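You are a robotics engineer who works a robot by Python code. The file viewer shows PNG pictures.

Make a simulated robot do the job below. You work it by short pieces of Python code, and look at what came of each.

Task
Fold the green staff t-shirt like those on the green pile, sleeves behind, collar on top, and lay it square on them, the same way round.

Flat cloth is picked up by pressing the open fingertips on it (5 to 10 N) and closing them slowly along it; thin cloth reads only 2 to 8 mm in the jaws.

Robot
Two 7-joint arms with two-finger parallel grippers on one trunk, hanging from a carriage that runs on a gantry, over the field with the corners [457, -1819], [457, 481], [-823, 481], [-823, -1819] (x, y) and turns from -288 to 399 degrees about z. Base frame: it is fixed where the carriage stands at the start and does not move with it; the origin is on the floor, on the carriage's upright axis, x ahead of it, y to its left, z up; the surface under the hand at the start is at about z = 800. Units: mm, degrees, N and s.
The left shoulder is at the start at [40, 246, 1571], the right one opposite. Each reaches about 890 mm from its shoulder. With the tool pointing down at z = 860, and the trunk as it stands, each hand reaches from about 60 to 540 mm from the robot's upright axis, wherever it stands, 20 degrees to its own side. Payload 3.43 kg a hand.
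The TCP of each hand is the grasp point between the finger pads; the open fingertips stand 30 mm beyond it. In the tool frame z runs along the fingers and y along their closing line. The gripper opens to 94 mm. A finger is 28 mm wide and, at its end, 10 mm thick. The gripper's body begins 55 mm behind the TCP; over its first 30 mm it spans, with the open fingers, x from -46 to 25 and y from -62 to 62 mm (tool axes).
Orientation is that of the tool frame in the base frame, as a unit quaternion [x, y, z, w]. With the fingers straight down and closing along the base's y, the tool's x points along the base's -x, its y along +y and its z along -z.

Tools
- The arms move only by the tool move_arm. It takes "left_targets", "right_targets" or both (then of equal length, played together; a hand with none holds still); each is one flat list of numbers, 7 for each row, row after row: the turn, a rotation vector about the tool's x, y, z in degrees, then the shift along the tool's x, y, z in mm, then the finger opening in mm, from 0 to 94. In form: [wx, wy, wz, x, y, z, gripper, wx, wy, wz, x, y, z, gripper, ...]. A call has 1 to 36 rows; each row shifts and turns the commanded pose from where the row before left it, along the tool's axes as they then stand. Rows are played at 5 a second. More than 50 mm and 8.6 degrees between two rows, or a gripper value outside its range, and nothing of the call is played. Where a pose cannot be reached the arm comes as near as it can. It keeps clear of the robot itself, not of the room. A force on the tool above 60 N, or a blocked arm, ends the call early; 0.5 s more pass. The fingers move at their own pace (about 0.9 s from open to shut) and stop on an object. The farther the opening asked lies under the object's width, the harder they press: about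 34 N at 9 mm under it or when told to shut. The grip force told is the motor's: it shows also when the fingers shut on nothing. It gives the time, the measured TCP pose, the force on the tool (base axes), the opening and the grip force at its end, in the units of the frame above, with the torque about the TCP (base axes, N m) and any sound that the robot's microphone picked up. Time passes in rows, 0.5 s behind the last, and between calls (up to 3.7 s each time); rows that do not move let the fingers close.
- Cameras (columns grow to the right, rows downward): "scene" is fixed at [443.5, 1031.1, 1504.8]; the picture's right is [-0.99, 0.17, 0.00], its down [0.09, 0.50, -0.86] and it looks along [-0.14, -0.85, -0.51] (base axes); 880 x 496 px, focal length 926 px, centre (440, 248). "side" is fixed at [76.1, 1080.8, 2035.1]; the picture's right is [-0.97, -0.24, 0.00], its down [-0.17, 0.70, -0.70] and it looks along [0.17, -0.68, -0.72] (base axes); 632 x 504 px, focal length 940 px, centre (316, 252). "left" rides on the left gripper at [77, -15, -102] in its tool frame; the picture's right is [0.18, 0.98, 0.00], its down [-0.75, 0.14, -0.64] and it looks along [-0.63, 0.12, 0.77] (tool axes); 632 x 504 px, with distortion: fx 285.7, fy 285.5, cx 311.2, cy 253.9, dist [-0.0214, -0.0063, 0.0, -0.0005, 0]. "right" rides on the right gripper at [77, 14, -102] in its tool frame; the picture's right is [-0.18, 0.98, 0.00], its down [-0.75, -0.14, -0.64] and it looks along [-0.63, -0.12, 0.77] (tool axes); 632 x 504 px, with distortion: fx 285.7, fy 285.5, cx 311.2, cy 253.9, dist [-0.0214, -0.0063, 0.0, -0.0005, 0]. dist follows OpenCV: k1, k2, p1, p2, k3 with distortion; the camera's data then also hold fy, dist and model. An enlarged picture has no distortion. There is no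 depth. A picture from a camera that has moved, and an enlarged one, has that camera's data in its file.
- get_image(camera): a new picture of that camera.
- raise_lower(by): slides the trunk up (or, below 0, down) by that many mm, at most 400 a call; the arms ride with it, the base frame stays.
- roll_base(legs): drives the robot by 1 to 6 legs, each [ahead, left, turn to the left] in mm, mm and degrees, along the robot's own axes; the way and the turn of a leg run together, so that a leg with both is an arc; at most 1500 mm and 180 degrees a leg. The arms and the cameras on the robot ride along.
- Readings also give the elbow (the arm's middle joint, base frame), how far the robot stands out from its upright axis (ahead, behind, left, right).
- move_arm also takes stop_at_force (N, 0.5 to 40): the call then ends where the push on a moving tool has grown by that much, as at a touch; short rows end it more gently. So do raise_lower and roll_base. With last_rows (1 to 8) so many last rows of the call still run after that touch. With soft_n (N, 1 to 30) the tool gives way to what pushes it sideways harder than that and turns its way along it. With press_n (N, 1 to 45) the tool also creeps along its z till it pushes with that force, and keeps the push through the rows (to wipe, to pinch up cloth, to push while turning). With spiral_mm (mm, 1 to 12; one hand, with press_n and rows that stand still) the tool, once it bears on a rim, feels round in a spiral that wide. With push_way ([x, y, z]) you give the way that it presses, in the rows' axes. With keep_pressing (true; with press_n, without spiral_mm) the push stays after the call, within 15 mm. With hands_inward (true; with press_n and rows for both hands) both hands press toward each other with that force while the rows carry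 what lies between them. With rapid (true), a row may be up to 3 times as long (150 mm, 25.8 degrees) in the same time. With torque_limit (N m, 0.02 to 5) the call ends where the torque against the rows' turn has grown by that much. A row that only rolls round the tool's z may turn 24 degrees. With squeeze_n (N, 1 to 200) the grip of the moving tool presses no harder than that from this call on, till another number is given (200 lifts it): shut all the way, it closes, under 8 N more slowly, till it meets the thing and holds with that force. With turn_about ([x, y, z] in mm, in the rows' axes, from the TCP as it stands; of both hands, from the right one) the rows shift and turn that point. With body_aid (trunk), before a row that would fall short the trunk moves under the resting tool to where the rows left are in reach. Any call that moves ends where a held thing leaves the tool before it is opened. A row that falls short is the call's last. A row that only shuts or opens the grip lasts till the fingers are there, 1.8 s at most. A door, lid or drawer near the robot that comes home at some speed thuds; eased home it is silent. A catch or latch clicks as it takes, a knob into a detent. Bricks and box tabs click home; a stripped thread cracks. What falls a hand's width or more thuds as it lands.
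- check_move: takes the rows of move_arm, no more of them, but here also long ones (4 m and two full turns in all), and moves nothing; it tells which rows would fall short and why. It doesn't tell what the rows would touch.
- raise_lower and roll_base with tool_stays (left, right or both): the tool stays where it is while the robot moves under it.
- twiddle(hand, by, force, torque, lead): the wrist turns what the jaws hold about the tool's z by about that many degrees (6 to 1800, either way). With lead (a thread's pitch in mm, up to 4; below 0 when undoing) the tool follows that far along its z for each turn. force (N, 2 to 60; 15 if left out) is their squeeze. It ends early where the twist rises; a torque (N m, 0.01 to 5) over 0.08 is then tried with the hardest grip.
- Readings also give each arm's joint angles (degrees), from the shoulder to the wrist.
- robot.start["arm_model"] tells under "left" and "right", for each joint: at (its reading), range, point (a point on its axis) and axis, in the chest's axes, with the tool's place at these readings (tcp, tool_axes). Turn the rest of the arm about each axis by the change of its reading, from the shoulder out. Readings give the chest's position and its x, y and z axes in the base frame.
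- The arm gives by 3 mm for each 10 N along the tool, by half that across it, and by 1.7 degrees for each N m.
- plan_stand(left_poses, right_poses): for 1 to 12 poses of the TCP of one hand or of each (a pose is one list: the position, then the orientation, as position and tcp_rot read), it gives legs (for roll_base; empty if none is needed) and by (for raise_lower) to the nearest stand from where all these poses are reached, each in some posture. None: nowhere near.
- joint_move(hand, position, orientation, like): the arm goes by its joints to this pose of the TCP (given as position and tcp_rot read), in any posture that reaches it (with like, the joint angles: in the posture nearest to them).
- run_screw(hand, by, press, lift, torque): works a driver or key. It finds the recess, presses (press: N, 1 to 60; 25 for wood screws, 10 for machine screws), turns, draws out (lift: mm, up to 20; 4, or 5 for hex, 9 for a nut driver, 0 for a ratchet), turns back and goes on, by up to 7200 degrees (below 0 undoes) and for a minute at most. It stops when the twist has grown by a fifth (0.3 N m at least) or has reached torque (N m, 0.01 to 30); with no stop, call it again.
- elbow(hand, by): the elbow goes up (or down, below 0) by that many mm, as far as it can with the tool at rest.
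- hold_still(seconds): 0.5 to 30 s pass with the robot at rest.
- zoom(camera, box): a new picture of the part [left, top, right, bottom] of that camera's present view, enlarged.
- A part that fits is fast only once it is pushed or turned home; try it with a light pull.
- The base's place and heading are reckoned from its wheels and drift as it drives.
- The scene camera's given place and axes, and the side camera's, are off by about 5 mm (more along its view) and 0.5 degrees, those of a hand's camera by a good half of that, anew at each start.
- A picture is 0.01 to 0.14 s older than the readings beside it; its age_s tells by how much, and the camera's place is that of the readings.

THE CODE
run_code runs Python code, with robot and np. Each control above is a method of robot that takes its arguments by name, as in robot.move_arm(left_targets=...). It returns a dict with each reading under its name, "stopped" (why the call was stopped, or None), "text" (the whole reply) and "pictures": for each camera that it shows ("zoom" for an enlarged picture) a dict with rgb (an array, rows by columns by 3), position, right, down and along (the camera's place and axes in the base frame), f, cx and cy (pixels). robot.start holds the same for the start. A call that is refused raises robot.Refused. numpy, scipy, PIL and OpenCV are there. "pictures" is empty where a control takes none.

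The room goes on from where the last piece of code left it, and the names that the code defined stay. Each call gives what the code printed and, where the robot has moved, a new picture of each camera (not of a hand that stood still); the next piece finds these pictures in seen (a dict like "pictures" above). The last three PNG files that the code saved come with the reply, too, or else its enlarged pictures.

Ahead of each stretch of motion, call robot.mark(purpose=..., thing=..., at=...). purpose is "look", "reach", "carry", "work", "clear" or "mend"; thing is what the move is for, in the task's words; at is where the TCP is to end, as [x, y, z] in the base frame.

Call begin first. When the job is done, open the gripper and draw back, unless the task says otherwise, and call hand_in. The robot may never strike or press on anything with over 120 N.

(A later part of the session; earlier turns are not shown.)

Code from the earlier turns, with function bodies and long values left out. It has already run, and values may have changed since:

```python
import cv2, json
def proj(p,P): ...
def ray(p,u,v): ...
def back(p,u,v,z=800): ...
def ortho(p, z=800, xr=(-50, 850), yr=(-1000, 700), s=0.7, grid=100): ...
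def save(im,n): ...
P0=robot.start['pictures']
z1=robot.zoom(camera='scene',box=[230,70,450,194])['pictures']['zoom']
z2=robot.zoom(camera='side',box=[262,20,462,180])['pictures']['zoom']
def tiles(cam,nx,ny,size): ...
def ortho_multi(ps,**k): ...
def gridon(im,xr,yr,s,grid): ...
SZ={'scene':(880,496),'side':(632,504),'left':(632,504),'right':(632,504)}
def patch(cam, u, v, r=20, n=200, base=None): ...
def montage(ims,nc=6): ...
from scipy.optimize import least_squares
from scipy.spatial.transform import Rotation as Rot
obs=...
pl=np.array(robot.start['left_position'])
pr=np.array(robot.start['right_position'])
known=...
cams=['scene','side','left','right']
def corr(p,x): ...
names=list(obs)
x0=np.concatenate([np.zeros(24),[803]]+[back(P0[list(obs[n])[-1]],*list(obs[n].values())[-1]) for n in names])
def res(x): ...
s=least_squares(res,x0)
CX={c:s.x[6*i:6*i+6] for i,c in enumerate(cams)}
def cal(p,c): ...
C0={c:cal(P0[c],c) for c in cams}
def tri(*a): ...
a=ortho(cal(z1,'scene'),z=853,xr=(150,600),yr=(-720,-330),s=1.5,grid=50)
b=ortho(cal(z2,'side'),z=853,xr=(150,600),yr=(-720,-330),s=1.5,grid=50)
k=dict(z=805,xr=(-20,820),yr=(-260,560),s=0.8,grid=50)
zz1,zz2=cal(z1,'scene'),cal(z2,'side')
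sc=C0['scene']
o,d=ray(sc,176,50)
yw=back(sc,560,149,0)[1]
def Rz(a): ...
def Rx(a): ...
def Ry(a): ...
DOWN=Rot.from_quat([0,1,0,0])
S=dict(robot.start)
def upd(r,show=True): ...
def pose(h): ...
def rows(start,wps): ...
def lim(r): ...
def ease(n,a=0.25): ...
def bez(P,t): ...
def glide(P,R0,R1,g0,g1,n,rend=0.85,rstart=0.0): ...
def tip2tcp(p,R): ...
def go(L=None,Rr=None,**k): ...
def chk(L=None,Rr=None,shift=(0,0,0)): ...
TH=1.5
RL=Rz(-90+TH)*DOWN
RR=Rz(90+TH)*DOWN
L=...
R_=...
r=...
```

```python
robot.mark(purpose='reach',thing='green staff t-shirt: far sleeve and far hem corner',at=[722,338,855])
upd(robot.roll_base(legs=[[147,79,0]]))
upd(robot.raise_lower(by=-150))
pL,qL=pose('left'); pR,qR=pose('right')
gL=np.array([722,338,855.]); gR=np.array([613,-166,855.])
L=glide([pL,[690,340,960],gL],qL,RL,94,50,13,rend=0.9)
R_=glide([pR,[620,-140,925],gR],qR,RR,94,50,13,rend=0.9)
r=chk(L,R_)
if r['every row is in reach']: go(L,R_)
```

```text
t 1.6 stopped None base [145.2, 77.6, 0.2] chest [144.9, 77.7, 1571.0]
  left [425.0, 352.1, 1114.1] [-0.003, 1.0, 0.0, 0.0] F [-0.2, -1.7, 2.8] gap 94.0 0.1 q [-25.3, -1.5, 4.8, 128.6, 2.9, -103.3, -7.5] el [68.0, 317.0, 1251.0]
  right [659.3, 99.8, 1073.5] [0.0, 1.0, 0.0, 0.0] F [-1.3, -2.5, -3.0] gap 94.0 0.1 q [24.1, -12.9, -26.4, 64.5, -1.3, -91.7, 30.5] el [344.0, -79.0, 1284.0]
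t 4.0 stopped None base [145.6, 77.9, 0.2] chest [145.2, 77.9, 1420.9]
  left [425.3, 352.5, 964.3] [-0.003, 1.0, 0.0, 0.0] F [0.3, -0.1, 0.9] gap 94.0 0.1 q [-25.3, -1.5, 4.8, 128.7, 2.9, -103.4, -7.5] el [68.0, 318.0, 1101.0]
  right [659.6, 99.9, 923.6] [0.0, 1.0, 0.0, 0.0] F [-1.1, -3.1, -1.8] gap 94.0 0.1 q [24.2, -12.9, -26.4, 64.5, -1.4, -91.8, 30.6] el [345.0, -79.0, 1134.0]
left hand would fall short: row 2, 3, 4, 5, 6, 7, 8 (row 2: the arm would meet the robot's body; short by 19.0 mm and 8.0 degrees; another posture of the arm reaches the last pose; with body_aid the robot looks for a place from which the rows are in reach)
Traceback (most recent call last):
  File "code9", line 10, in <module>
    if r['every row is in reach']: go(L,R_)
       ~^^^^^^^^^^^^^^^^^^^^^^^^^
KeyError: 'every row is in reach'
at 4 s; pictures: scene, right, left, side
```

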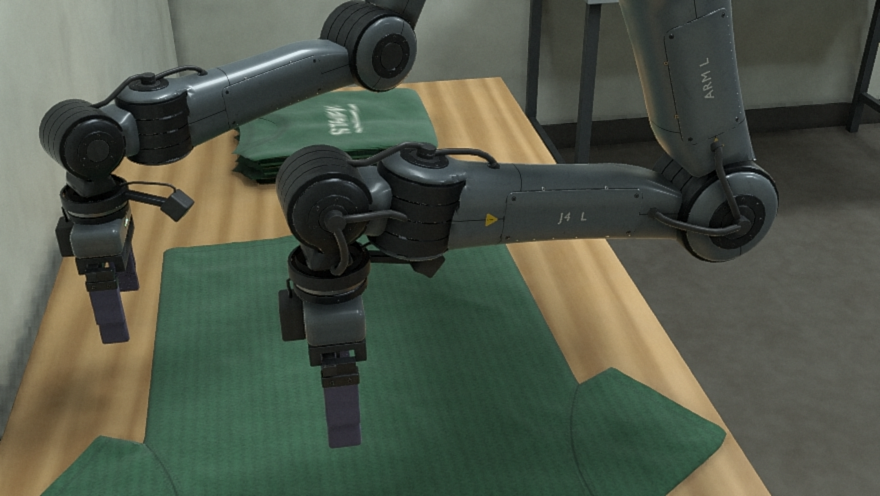

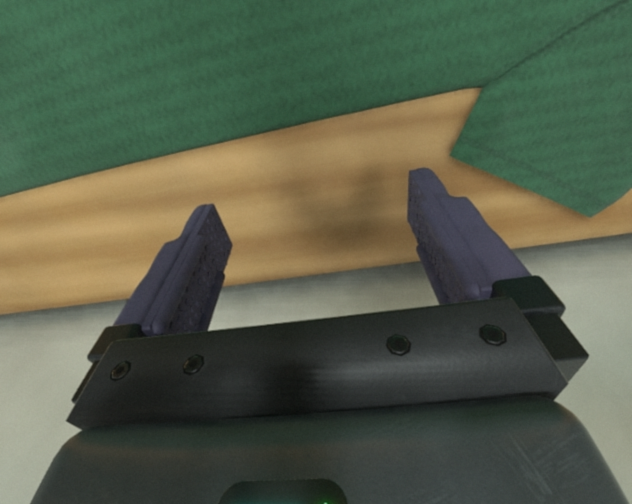

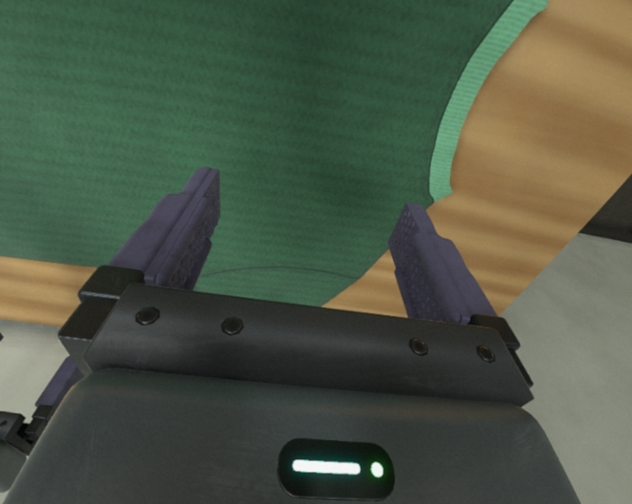

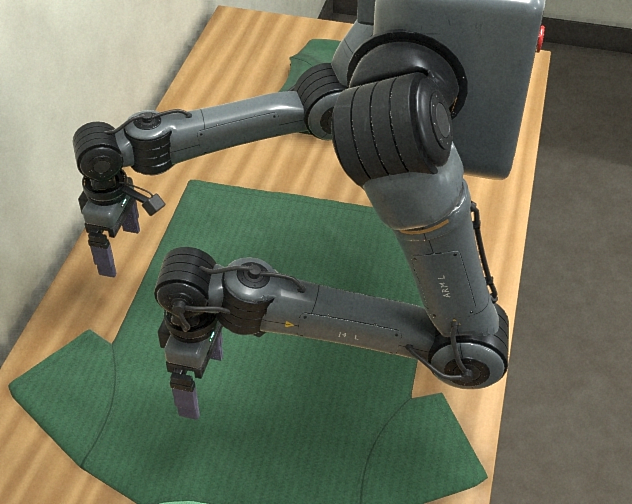

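```python
def ok(r): return 'every row is in reach' in r['text']
cr=cal(seen['right'],'right'); cl=cal(seen['left'],'left')
print('pitF',back(cr,481,87.5,804),'cufF',back(cr,450.5,155,805),'tip',back(cr,591,216,805))
print('shoF',back(cl,360,278,805),'neckF',back(cl,436,201,805),'colF',back(cl,453,193,805),'colN',back(cl,548,5,805))
for c in('scene','side'):
    for h in('left','right'):
        p,R=pose(h); print(c,h,proj(cal(seen[c],c),p+R.apply([0,56,30])).round(1))
save(montage([patch('scene',344,446),patch('scene',116,342),patch('side',186,417),patch('side',106,276)],4),'m.png')
for rs,n,mid in [(0.2,15,[640,340,900]),(0.3,16,[690,340,930]),(0.25,15,[600,340,880])]:
    L=glide([pL,mid,gL],qL,RL,94,50,n,rend=1,rstart=rs); print(rs,n,lim(rows(pose('left'),L))); chk(L)
```

```text
pitF [638.65079278 222.47435086 804.        ] cufF [683.44252177 206.52575489 805.        ] tip [765.18861409 344.23153563 805.        ]
shoF [593.96349613 448.61518419 805.        ] neckF [471.55203758 492.69854644 805.        ] colF [459.62864919 505.51684446 805.        ] colN [308.58719452 500.48878325 805.        ]
scene left [345.4 445.7]
scene right [115.6 342. ]
side left [188.7 417.4]
side right [107.  275.9]
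0.2 15 (15, np.float64(7.4), np.float64(25.8))
every row is in reach
0.3 16 (16, np.float64(7.9), np.float64(24.8))
left hand would fall short: row 3, 4, 5, 6, 7, 8, 9, 10 (row 3: the arm would meet the robot's body; short by 14.0 mm and 0.0 degrees; another posture of the arm reaches the last pose; with body_aid the robot looks for a place from which the rows are in reach)
0.25 15 (15, np.float64(7.9), np.float64(25.8))
every row is in reach
at 4 s; pictures: scene, side, m.png
```

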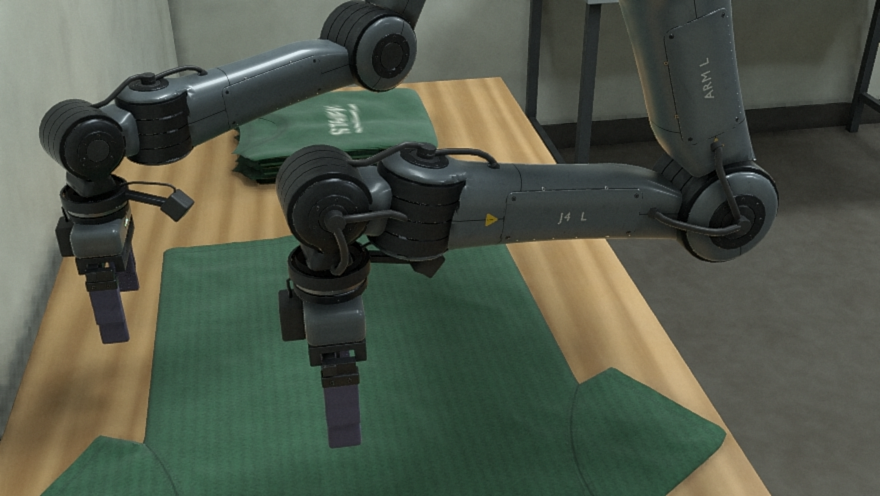

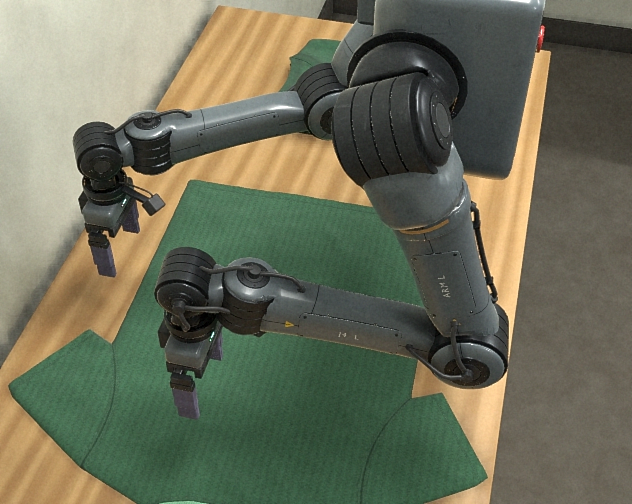

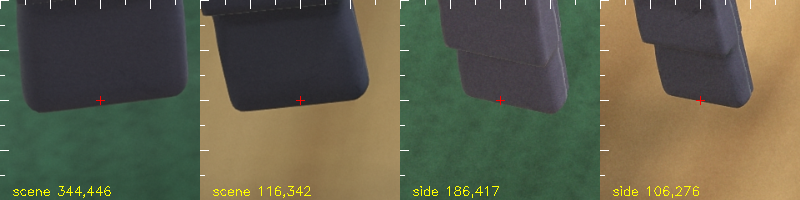

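```python
L=glide([pL,[640,340,900],gL],qL,RL,94,50,15,rend=1,rstart=0.2)
R_=glide([pR,[620,-140,915],gR],qR,RR,94,50,15,rend=0.9)
if ok(chk(L,R_)): go(L,R_)
```

```text
every row is in reach
{'left_targets': (15, np.float64(7.4), np.float64(25.8)), 'right_targets': (15, np.float64(6.8), np.float64(23.3))}
t 7.6 stopped None base [145.6, 77.9, 0.2] chest [145.0, 77.9, 1420.8]
  left [721.2, 337.7, 854.6] [0.698, 0.716, -0.001, 0.001] F [-0.1, 0.5, 1.3] gap 50.0 0.0 q [30.2, 5.6, -1.7, 49.0, -28.2, -77.7, -62.3] el [381.0, 357.0, 1145.0]
  right [612.4, -166.4, 855.0] [0.716, -0.698, 0.001, 0.0] F [-1.5, -1.4, -0.4] gap 49.0 0.0 q [11.1, 4.6, 4.2, 76.0, -53.6, -85.4, -42.8] el [281.0, -198.0, 1096.0]
at 8 s; pictures: scene, right, left, side
```

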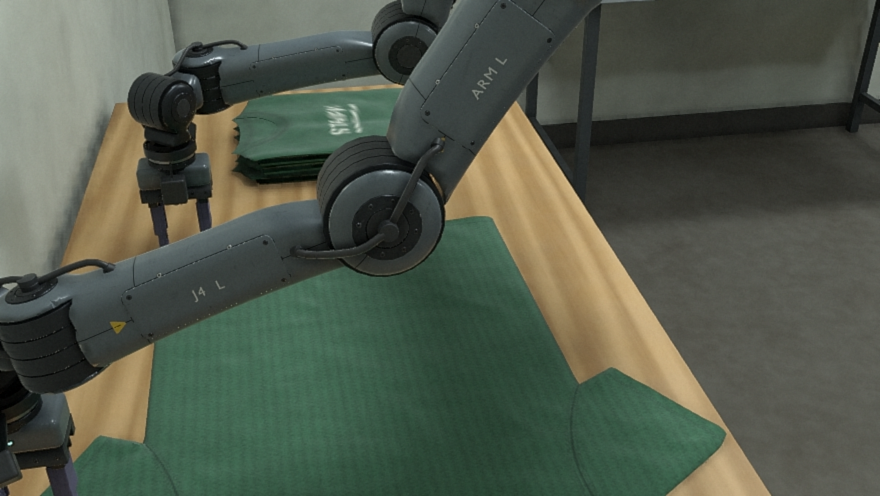

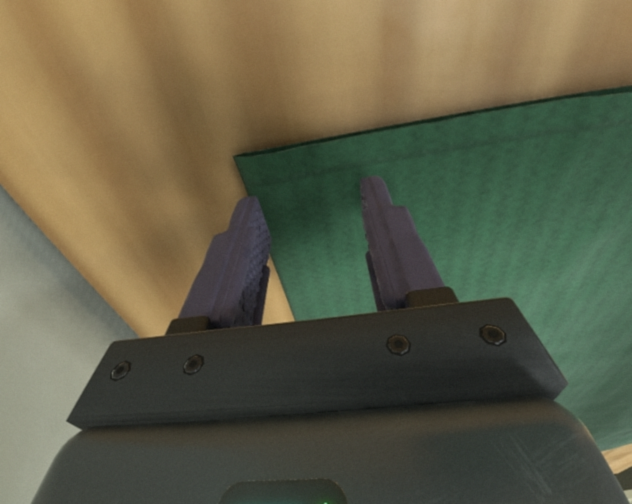

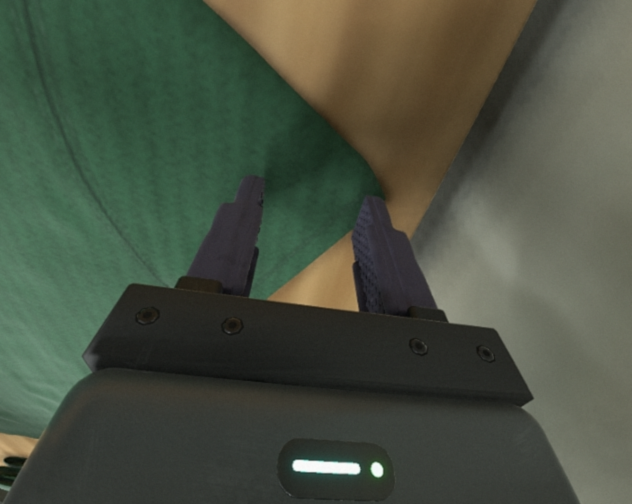

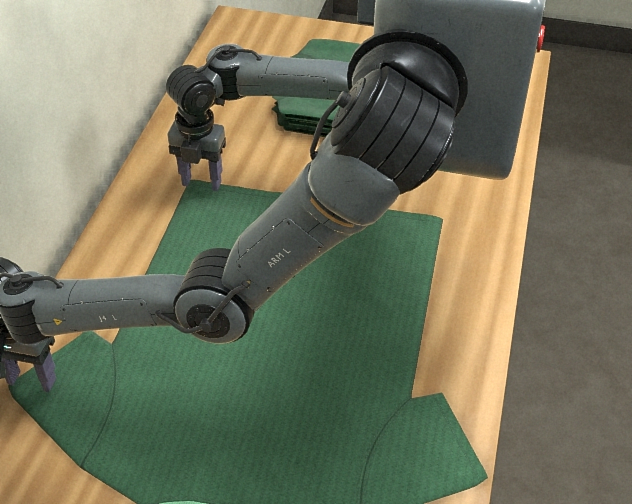

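```python
def foot(im,p,R,g,z,xr,yr,s,col=(255,0,0)):
    for sg in(1,-1):
        pts=[]
        for a,b in[(-14,0),(14,0),(14,10),(-14,10)]:
            q=p+R.apply([a,sg*(g/2+b),30]); pts.append([(yr[1]-q[1])*s,(xr[1]-q[0])*s])
        cv2.polylines(im,[np.round(pts).astype(np.int32)],True,col,1)
    return im
def handview(h,z=804,r=110,s=2.5,pic=None):
    p,R=pose(h); xr=(int(p[0]-r),int(p[0]+r)); yr=(int(p[1]-r),int(p[1]+r))
    im=ortho(cal(pic or seen[h],h),z=z,xr=xr,yr=yr,s=s,grid=20)
    return foot(im,p,R,S[h+'_finger_gap'],z,xr,yr,s)
a,b=handview('left'),handview('right'); n=min(a.shape[0],b.shape[0])
save(np.hstack([a[:n],b[:n]]),'h.png')
save(robot.zoom(camera='right',box=[210,100,370,228])['pictures']['zoom']['rgb'],'z.png')
print('hemN',back(cal(seen['scene'],'scene'),491.5,217,805),back(cal(seen['side'],'side'),442,218,805))
```

```text
hemN [ 152.76594802 -206.1255948   805.        ] [ 153.76341574 -207.80975566  805.        ]
at 8 s; pictures: h.png, z.png
```

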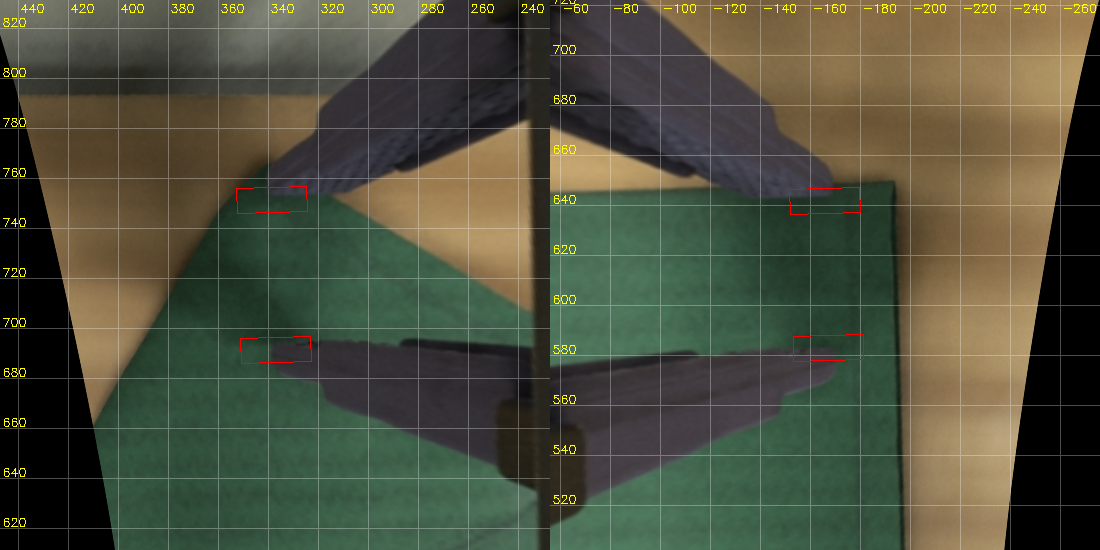

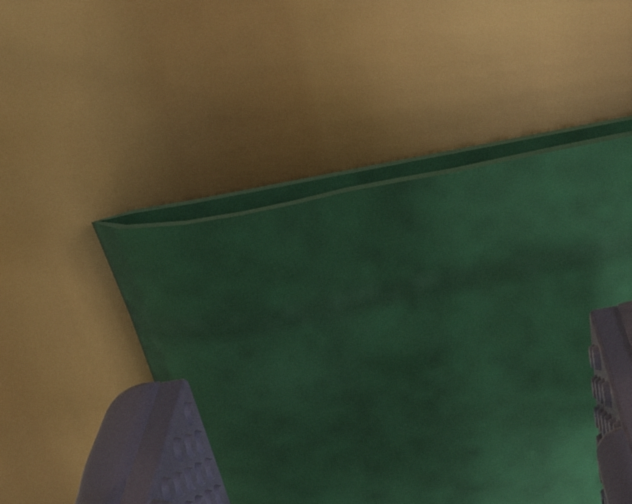

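```python
robot.mark(purpose='reach',thing='green staff t-shirt: far sleeve and far hem corner',at=[722,338,831])
go([((722,338,843),RL,50),((722,338,835),RL,50)],[((613,-167,843),RR,49),((613,-167,835),RR,49)])
r=upd(robot.move_arm(left_targets=[0,0,0,0,0,0,50]*3,right_targets=[0,0,0,0,0,0,49]*3,press_n=7))
print(r['text'])
```

```text
{'left_targets': (2, np.float64(0.2), np.float64(11.6)), 'right_targets': (2, np.float64(0.1), np.float64(12.0))}
t 9.2 stopped None base [145.6, 77.9, 0.2] chest [145.1, 77.9, 1420.8]
  left [722.6, 337.6, 835.1] [0.697, 0.717, -0.001, 0.001] F [-0.1, -0.8, 1.0] gap 50.0 0.1 q [32.0, 6.0, -4.0, 43.0, -25.9, -73.1, -63.3] el [390.0, 357.0, 1151.0]
  right [613.7, -167.0, 834.8] [0.716, -0.698, 0.001, 0.0] F [-0.7, -2.4, -0.1] gap 49.0 0.1 q [11.8, 7.5, -0.4, 72.1, -50.1, -80.5, -42.7] el [285.0, -212.0, 1098.0]
t 10.0 stopped None base [145.6, 77.9, 0.2] chest [145.3, 77.8, 1421.1]
  left [722.7, 337.5, 832.5] [0.697, 0.717, 0.0, 0.001] F [-0.2, -1.5, 7.5] gap 50.0 0.0 q [32.2, 6.0, -4.4, 42.2, -25.6, -72.5, -63.5] el [391.0, 358.0, 1152.0]
  right [614.0, -166.9, 832.1] [0.716, -0.698, 0.001, 0.002] F [-1.0, -3.2, 9.0] gap 49.1 0.6 q [11.9, 7.7, -1.1, 71.5, -49.6, -79.9, -42.7] el [286.0, -213.0, 1099.0]
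clock: 10.0
left_position: [722.7, 337.5, 832.5]
left_tcp_rot: [0.697, 0.717, 0.0, 0.001]
left_ft_force: [-0.2, -1.5, 7.5]
left_mean force: [-0.12, -1.41, 3.72]
left_torque: [0.15, 0.22, -0.04]
left_finger_gap: 50.0
left_grip_force: 0.0
left_joint angles: [32.2, 6.0, -4.4, 42.2, -25.6, -72.5, -63.5]
left_elbow: [391.0, 358.0, 1152.0]
right_position: [614.0, -166.9, 832.1]
right_tcp_rot: [0.716, -0.698, 0.001, 0.002]
right_ft_force: [-1.0, -3.2, 9.0]
right_mean force: [-0.48, -2.78, 3.79]
right_torque: [0.41, 0.3, -0.1]
right_finger_gap: 49.1
right_grip_force: 0.6
right_joint angles: [11.9, 7.7, -1.1, 71.5, -49.6, -79.9, -42.7]
right_elbow: [286.0, -213.0, 1099.0]
left joints allow a turn about the tool's z of: [160.0, -340.0]
right joints allow a turn about the tool's z of: [230.0, -230.0]
trunk travel left (down, up): [-574.0, 207.0]
robot x, y, heading: [145.6, 77.9, 0.2]
stands out: [630.0, 90.0, 360.0, 360.0]
chest position: [145.3, 77.8, 1421.1]
chest axes: [[1.0, 0.0014, 0.0003], [-0.0014, 1.0, -0.0001], [-0.0003, 0.0001, 1.0]]
at 10 s; pictures: scene, right, left, side
```

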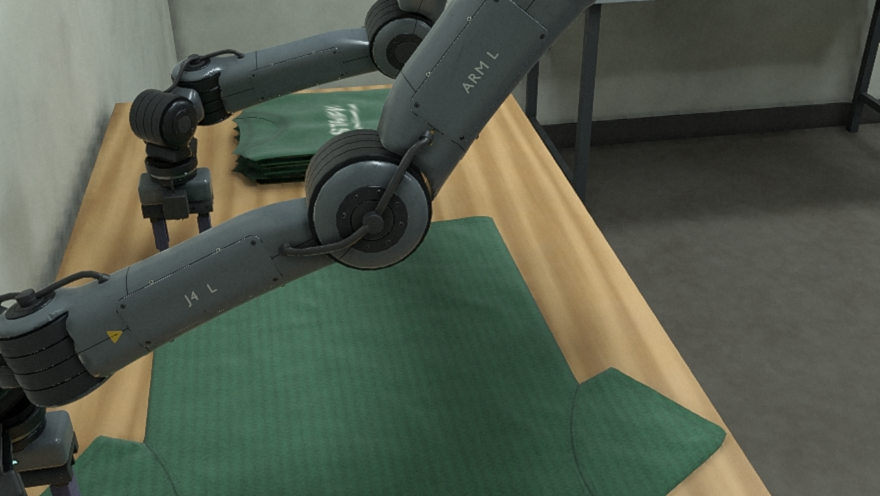

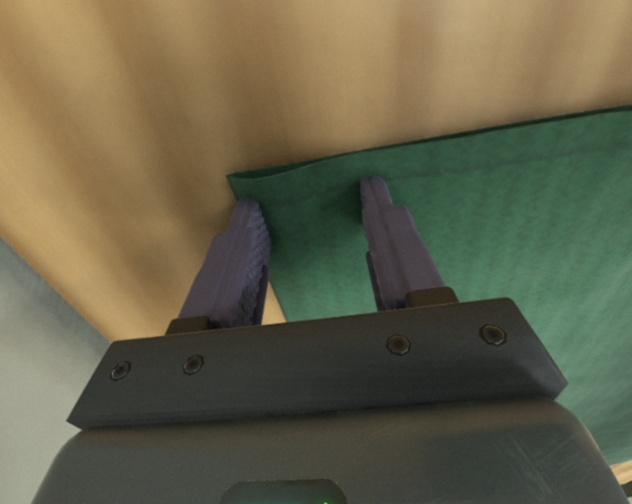

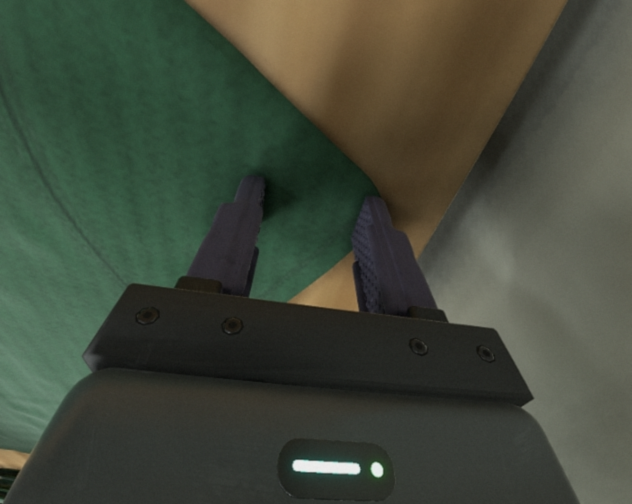

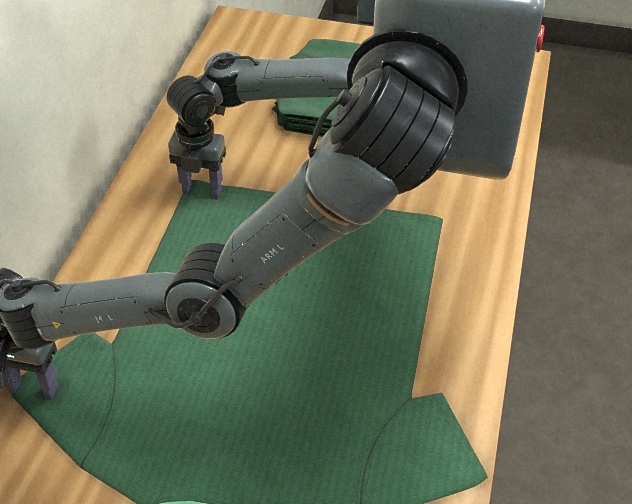

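```python
def pinch_rows(g0,sign,gend=5,step=6,frac=1.0):
    out=[]; g=g0
    while g-step>=13:
        g-=step; out+=[0,0,0,0,sign*frac*step/2,0,g]
    out+=[0,0,0,0,sign*frac*(g-gend)/2,0,0]
    out+=[0,0,0,0,0,0,0]
    return out
robot.mark(purpose='reach',thing='green staff t-shirt: pinch far sleeve and far hem corner',at=[700,337,832])
r=upd(robot.move_arm(left_targets=pinch_rows(50,-1),right_targets=pinch_rows(49,1),press_n=7))
save(np.hstack([robot.zoom(camera=h,box=[210,110,410,270])['pictures']['zoom']['rgb'] for h in('left','right')]),'z.png')
```

```text
t 12.2 stopped None base [145.7, 77.9, 0.2] chest [146.3, 77.9, 1420.9]
  left [703.6, 336.3, 832.5] [0.698, 0.716, 0.003, 0.004] F [1.6, -0.1, 9.0] gap 4.6 5.4 q [26.6, 6.2, -3.0, 50.7, -28.2, -75.1, -61.2] el [364.0, 359.0, 1134.0]
  right [595.3, -167.5, 832.4] [0.716, -0.698, 0.001, -0.003] F [1.8, -1.0, 6.6] gap 4.6 6.6 q [8.2, 7.3, 0.7, 76.0, -51.6, -80.6, -41.9] el [264.0, -212.0, 1093.0]
at 12 s; pictures: scene, right, left, side, z.png
```

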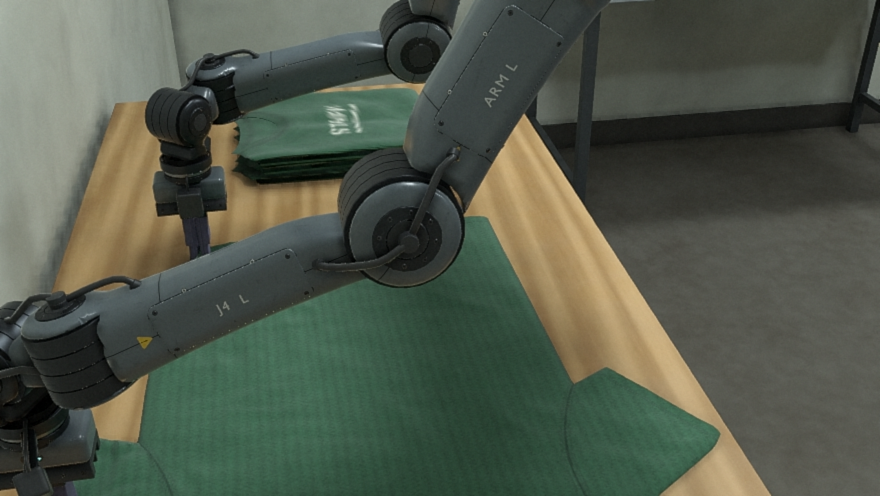

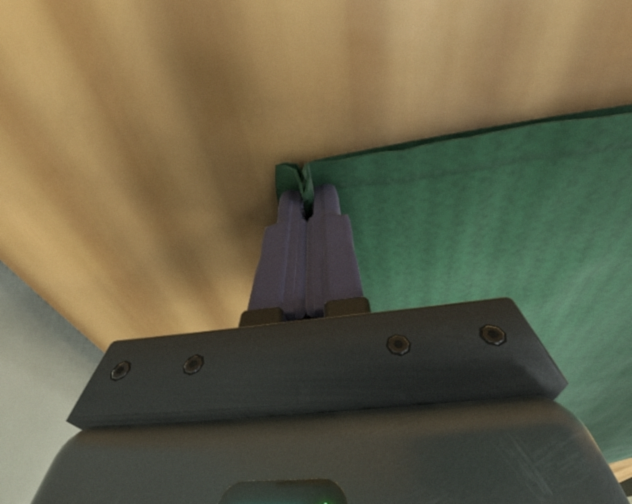

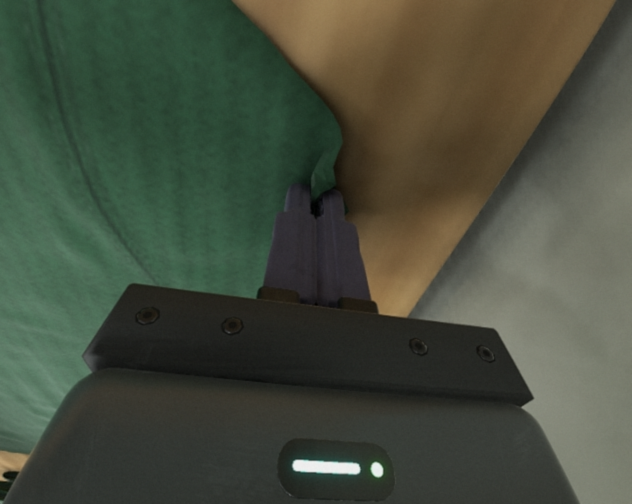

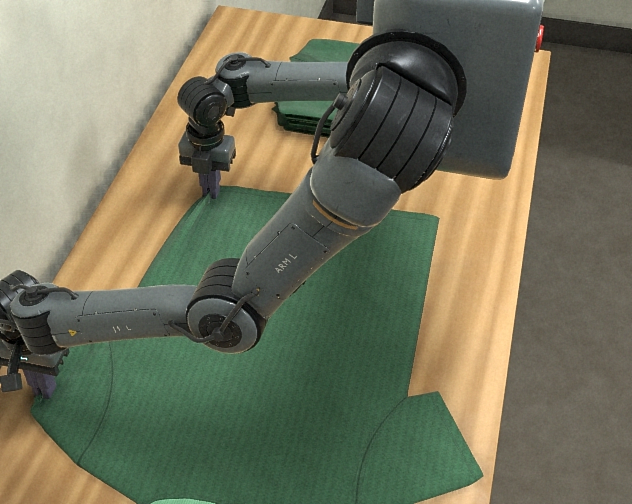

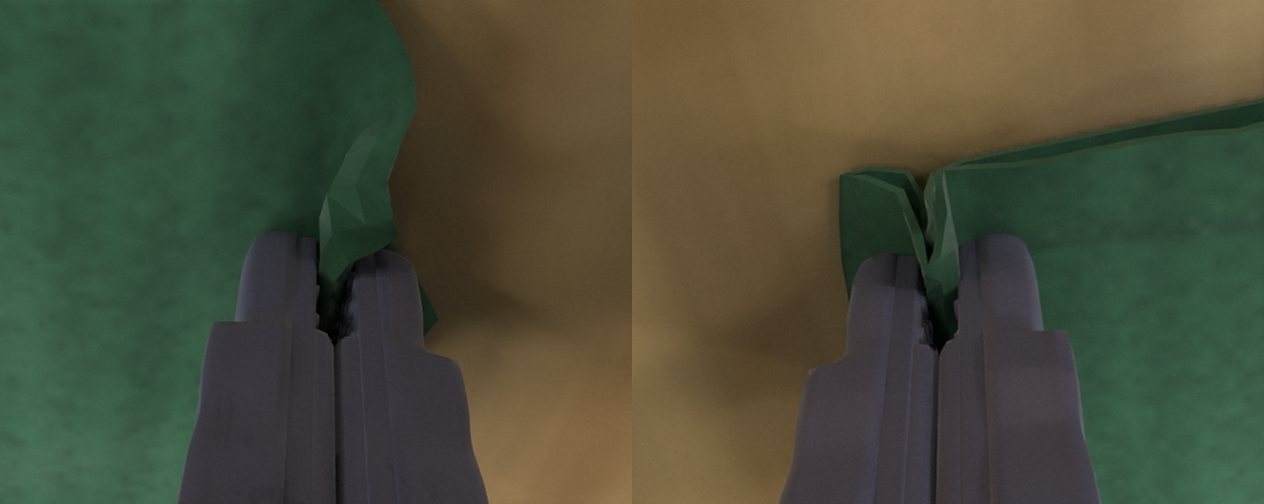

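```python
sd=cal(seen['side'],'side'); sc=cal(seen['scene'],'scene')
for n,a,b in [('hemN',(485,217),(438.5,217)),('pitN',(572,383),(408,396)),('cufN',(607,367),(439,391.5)),('tipN',(719.5,433),(483,477))]:
    print(n,back(sc,*a,805).round(1),back(sd,*b,805).round(1))
r=upd(robot.get_image(camera='side'))
k=dict(z=805,xr=(-20,820),yr=(-260,560),s=0.8,grid=50)
save(np.hstack([ortho(sd,**k),ortho(sc,**k)]),'s1.png')
```

```text
hemN [ 162.8 -207.9  805. ] [ 160.6 -208.9  805. ]
pitN [147.1 207.8 805. ] [143.8 206.3 805. ]
cufN [ 96.5 185.8 805. ] [ 97.6 185.7 805. ]
tipN [ 12.  319.5 805. ] [ 10.9 321.4 805. ]
t None stopped None base None chest None
at 12 s; pictures: s1.png
```

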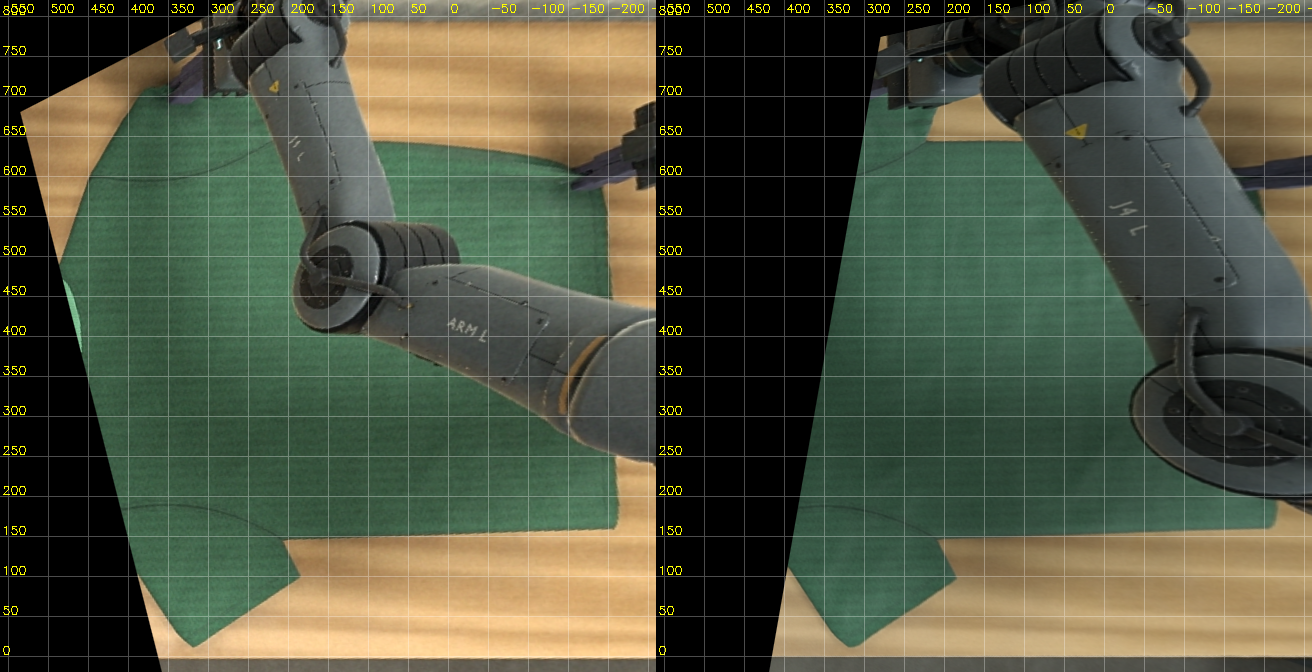

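```python
def tip(h):
    p,R=pose(h); return p+R.apply([0,0,30])
def arc(h,end,b,Rend,n,g=0,t0=0.15,t1=0.95,upto=1.0):
    p0=tip(h); R0=pose(h)[1]; end=np.array(end,float); w=(R0.inv()*Rend).as_rotvec(); out=[]
    for e in ease(n,0.25)*upto:
        th=np.pi*e; f=(1-np.cos(th))/2
        f=0.75*f+0.25*e
        p=p0+(end-p0)*f; p[2]=p0[2]+(end[2]-p0[2])*e+b*np.sin(th)
        R=R0*Rot.from_rotvec(w*np.clip((e-t0)/(t1-t0),0,1))
        out.append((tip2tcp(p,R),R,g))
    return out
TIL=Rz(TH)*Ry(-40)*Rz(-TH)
L=arc('left',(366,330,830),138,TIL*RL,18)
R_=arc('right',(492,-173,830),52,TIL*RR,18)
print(np.array([l[0] for l in L]).round(0)[::2])
if ok(chk(L,R_)):
    robot.mark(purpose='work',thing='green staff t-shirt: fold far side and sleeve onto the back',at=[float(v) for v in L[-1][0]])
    go(L,R_)
```

```text
[[702. 336. 841.]
 [689. 336. 877.]
 [651. 335. 930.]
 [593. 334. 968.]
 [526. 333. 983.]
 [459. 332. 973.]
 [401. 331. 940.]
 [362. 330. 893.]
 [348. 330. 860.]]
every row is in reach
{'left_targets': (18, np.float64(3.3), np.float64(34.8)), 'right_targets': (18, np.float64(3.4), np.float64(13.6))}
t 16.5 stopped None base [145.6, 77.9, 0.2] chest [145.2, 77.9, 1420.8]
  left [343.3, 328.9, 853.1] [0.659, 0.673, 0.244, 0.233] F [0.5, -1.5, 1.0] gap 4.4 4.2 q [-45.1, 35.9, -33.0, 115.3, 34.7, -26.6, -67.4] el [1.0, 509.0, 1202.0]
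  right [469.3, -173.7, 850.2] [0.674, -0.656, 0.238, -0.241] F [-1.6, -2.6, 0.3] gap 4.3 5.8 q [-25.2, 38.5, -34.2, 109.2, 20.8, -37.2, -56.8] el [91.0, -366.0, 1160.0]
at 17 s; pictures: scene, right, left, side
```

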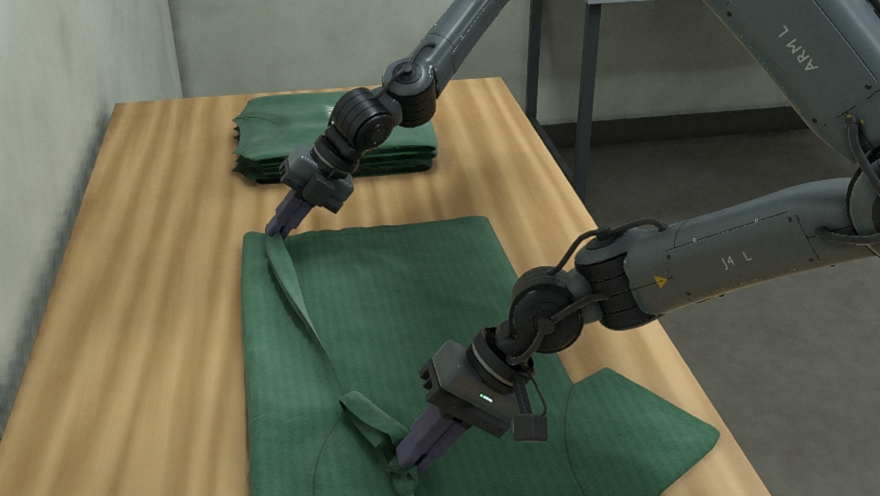

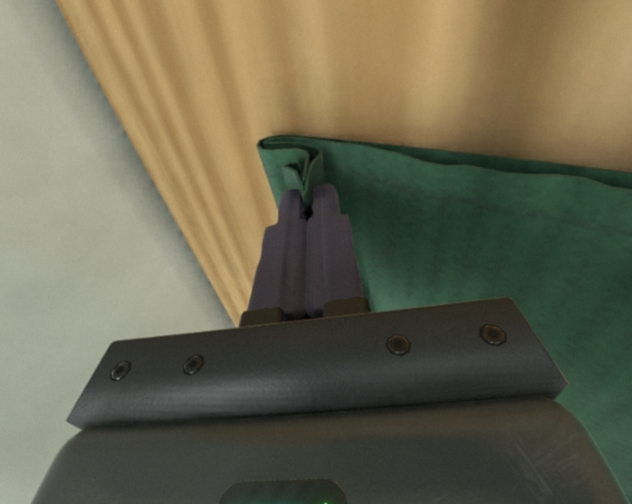

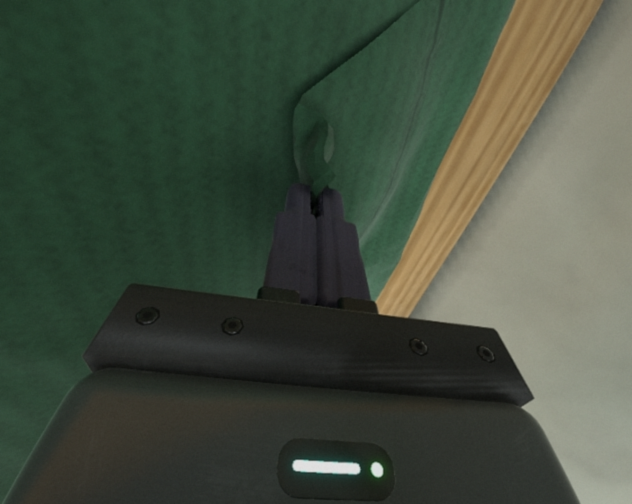

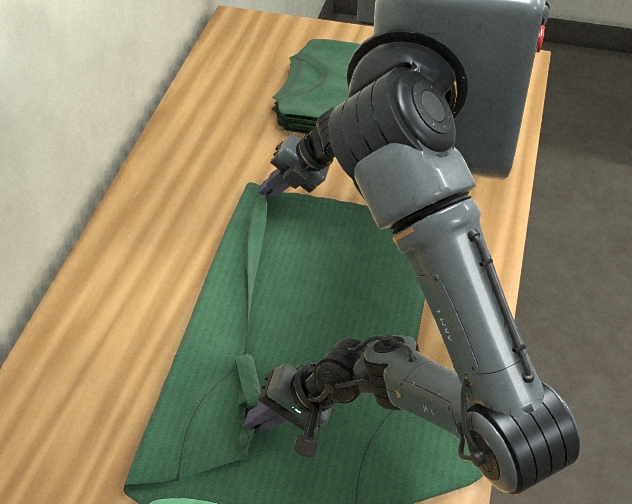

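```python
def tops(z=806,xr=(-20,720),yr=(-260,560),s=0.8,name='s1.png',grid=50):
    k=dict(z=z,xr=xr,yr=yr,s=s,grid=grid)
    a=[]
    for c in('side','scene'):
        ps=[cal(p,c) for p in tiles2(c)]
        a.append(ortho_multi(ps,**k))
    save(np.hstack(a),name)
def tiles2(cam):
    W,H=SZ[cam]; out=[]
    for j in range(2):
        for i in range(2):
            b=[max(0,int(i*W/2)-6),max(0,int(j*H/2)-5),min(W,int((i+1)*W/2)+6),min(H,int((j+1)*H/2)+5)]
            out.append(robot.zoom(camera=cam,box=b)['pictures']['zoom'])
    return out
tops()
save(robot.zoom(camera='scene',box=[220,360,460,496])['pictures']['zoom']['rgb'],'a.png')
save(robot.zoom(camera='scene',box=[200,200,440,336])['pictures']['zoom']['rgb'],'b.png')
```

```text
at 17 s; pictures: s1.png, a.png, b.png
```

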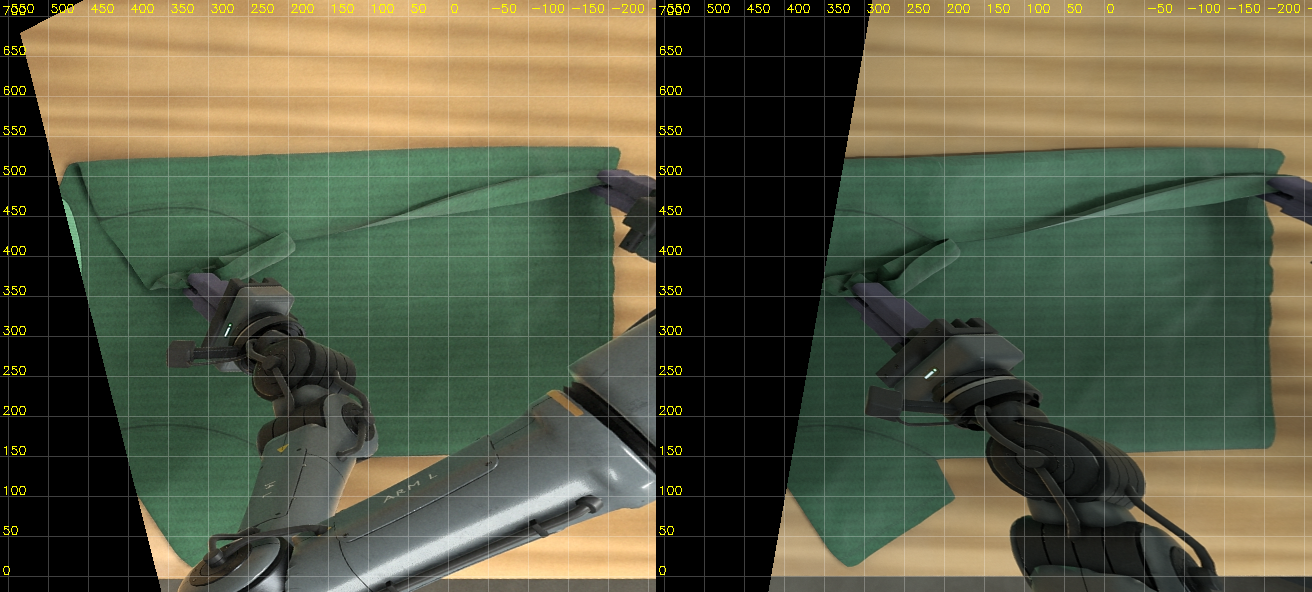

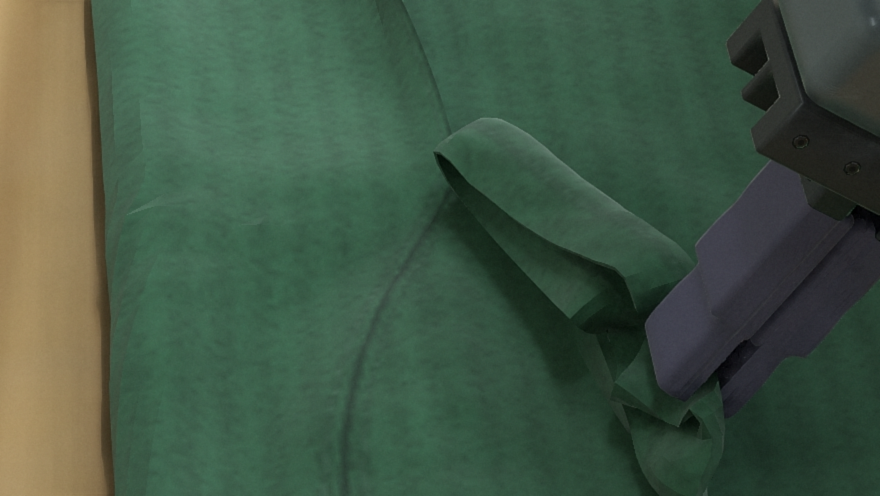

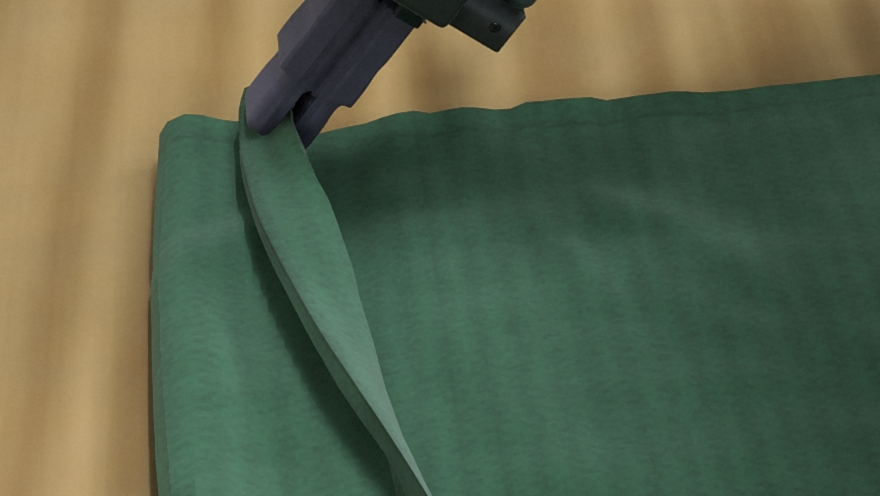

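```python
def release(h,dx,zt,lower,backv,Rend=None,g1=50):
    # lower: +1 if the lower finger is the one on the tool's +y side
    p=tip(h); R=pose(h)[1]; y=R.apply([0,1,0]); out=[]
    q=p+np.array(dx,float); q[2]=zt
    out.append((tip2tcp((p+q)/2,R),R,0)); out.append((tip2tcp(q,R),R,0))
    for g in(16,30,g1):
        out.append((tip2tcp(q-lower*y*(g-5)/2*0.85,R),R,g))
    out.append(out[-1])
    p0=out[-1][0]; b=np.array(backv,float)
    out+=glide([p0,p0+b*[0.6,0.6,0.25],p0+b],R,Rend or R,g1,g1,5,rend=1,rstart=0.2)
    return out
print(pose('left')[1].apply([0,1,0]),pose('right')[1].apply([0,1,0]))
H=Rz(TH)*Ry(-15)*Rz(-TH)
L=release('left',(5,0,0),824,-1,(-70,-5,35),H*RL)
R_=release('right',(12,0,0),822,1,(-70,-5,35),H*RR)
if ok(chk(L,R_)):
    robot.mark(purpose='clear',thing='green staff t-shirt: far side',at=[float(v) for v in L[-1][0]])
    go(L,R_); tops()
```

```text
[0.77251045 0.01338714 0.63486092] [-0.77008256 -0.02251793 -0.63754669]
every row is in reach
{'left_targets': (11, np.float64(6.1), np.float64(19.4)), 'right_targets': (11, np.float64(6.2), np.float64(19.4))}
t 19.9 stopped None base [145.6, 77.9, 0.2] chest [145.3, 77.9, 1421.0]
  left [292.9, 324.7, 895.0] [0.69, 0.711, 0.093, 0.093] F [0.6, 0.0, -0.5] gap 50.0 0.1 q [-50.1, 43.3, -25.2, 130.9, 14.1, -58.2, -52.0] el [7.0, 547.0, 1235.0]
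  right [426.0, -178.8, 892.3] [0.712, -0.69, 0.091, -0.094] F [-1.2, -2.1, -0.4] gap 49.8 0.1 q [-27.6, 31.0, -8.2, 120.5, -43.0, -65.3, -23.4] el [78.0, -339.0, 1147.0]
at 20 s; pictures: scene, right, left, side, s1.png
```

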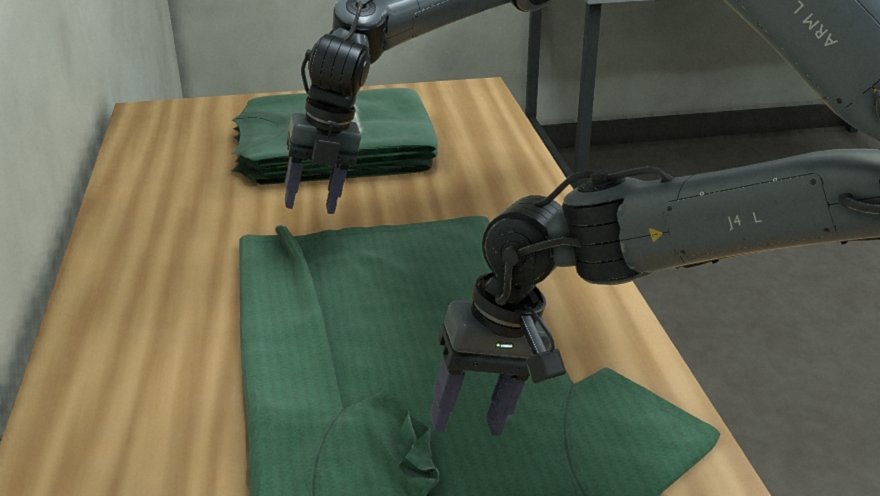

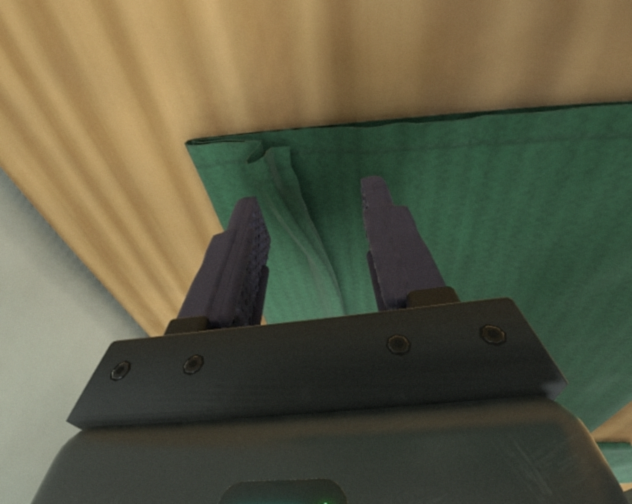

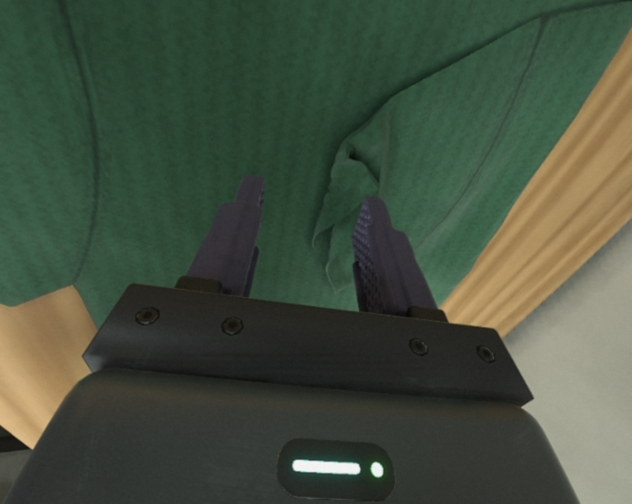

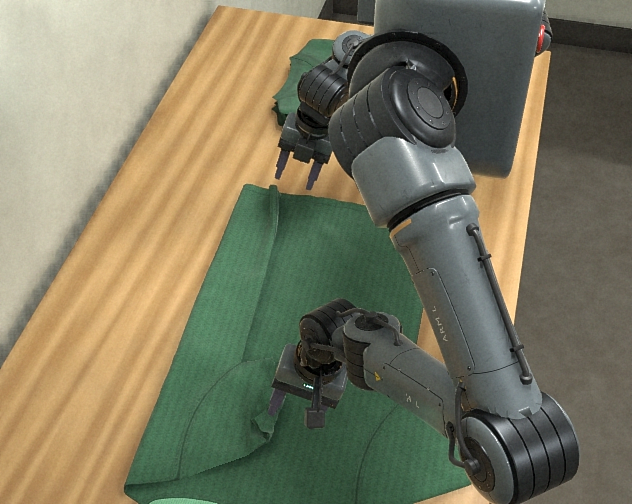

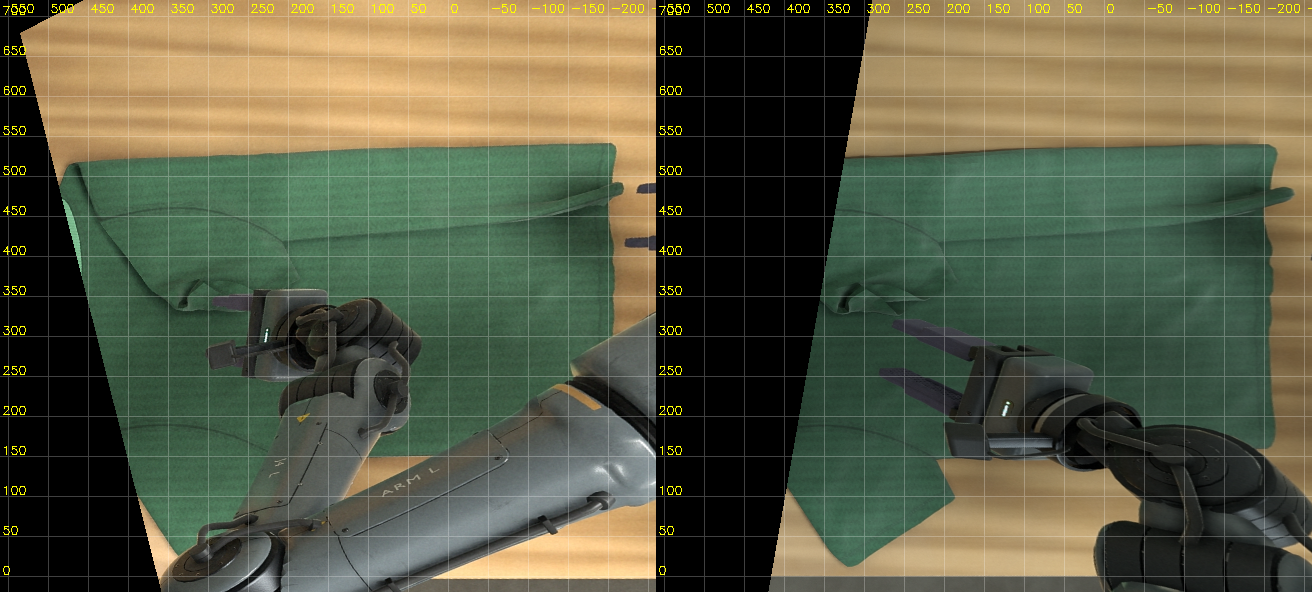

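```python
za=robot.zoom(camera='scene',box=[330,385,510,487])['pictures']['zoom']; save(za['rgb'],'a.png')
zb=robot.zoom(camera='scene',box=[220,210,380,300])['pictures']['zoom']; save(zb['rgb'],'b.png')
zc=robot.zoom(camera='left',box=[230,90,480,290])['pictures']['zoom']; zd=robot.zoom(camera='right',box=[175,110,345,246])['pictures']['zoom']
save(np.hstack([zc['rgb'],zd['rgb']]),'c.png')
```

```text
at 20 s; pictures: a.png, b.png, c.png
```

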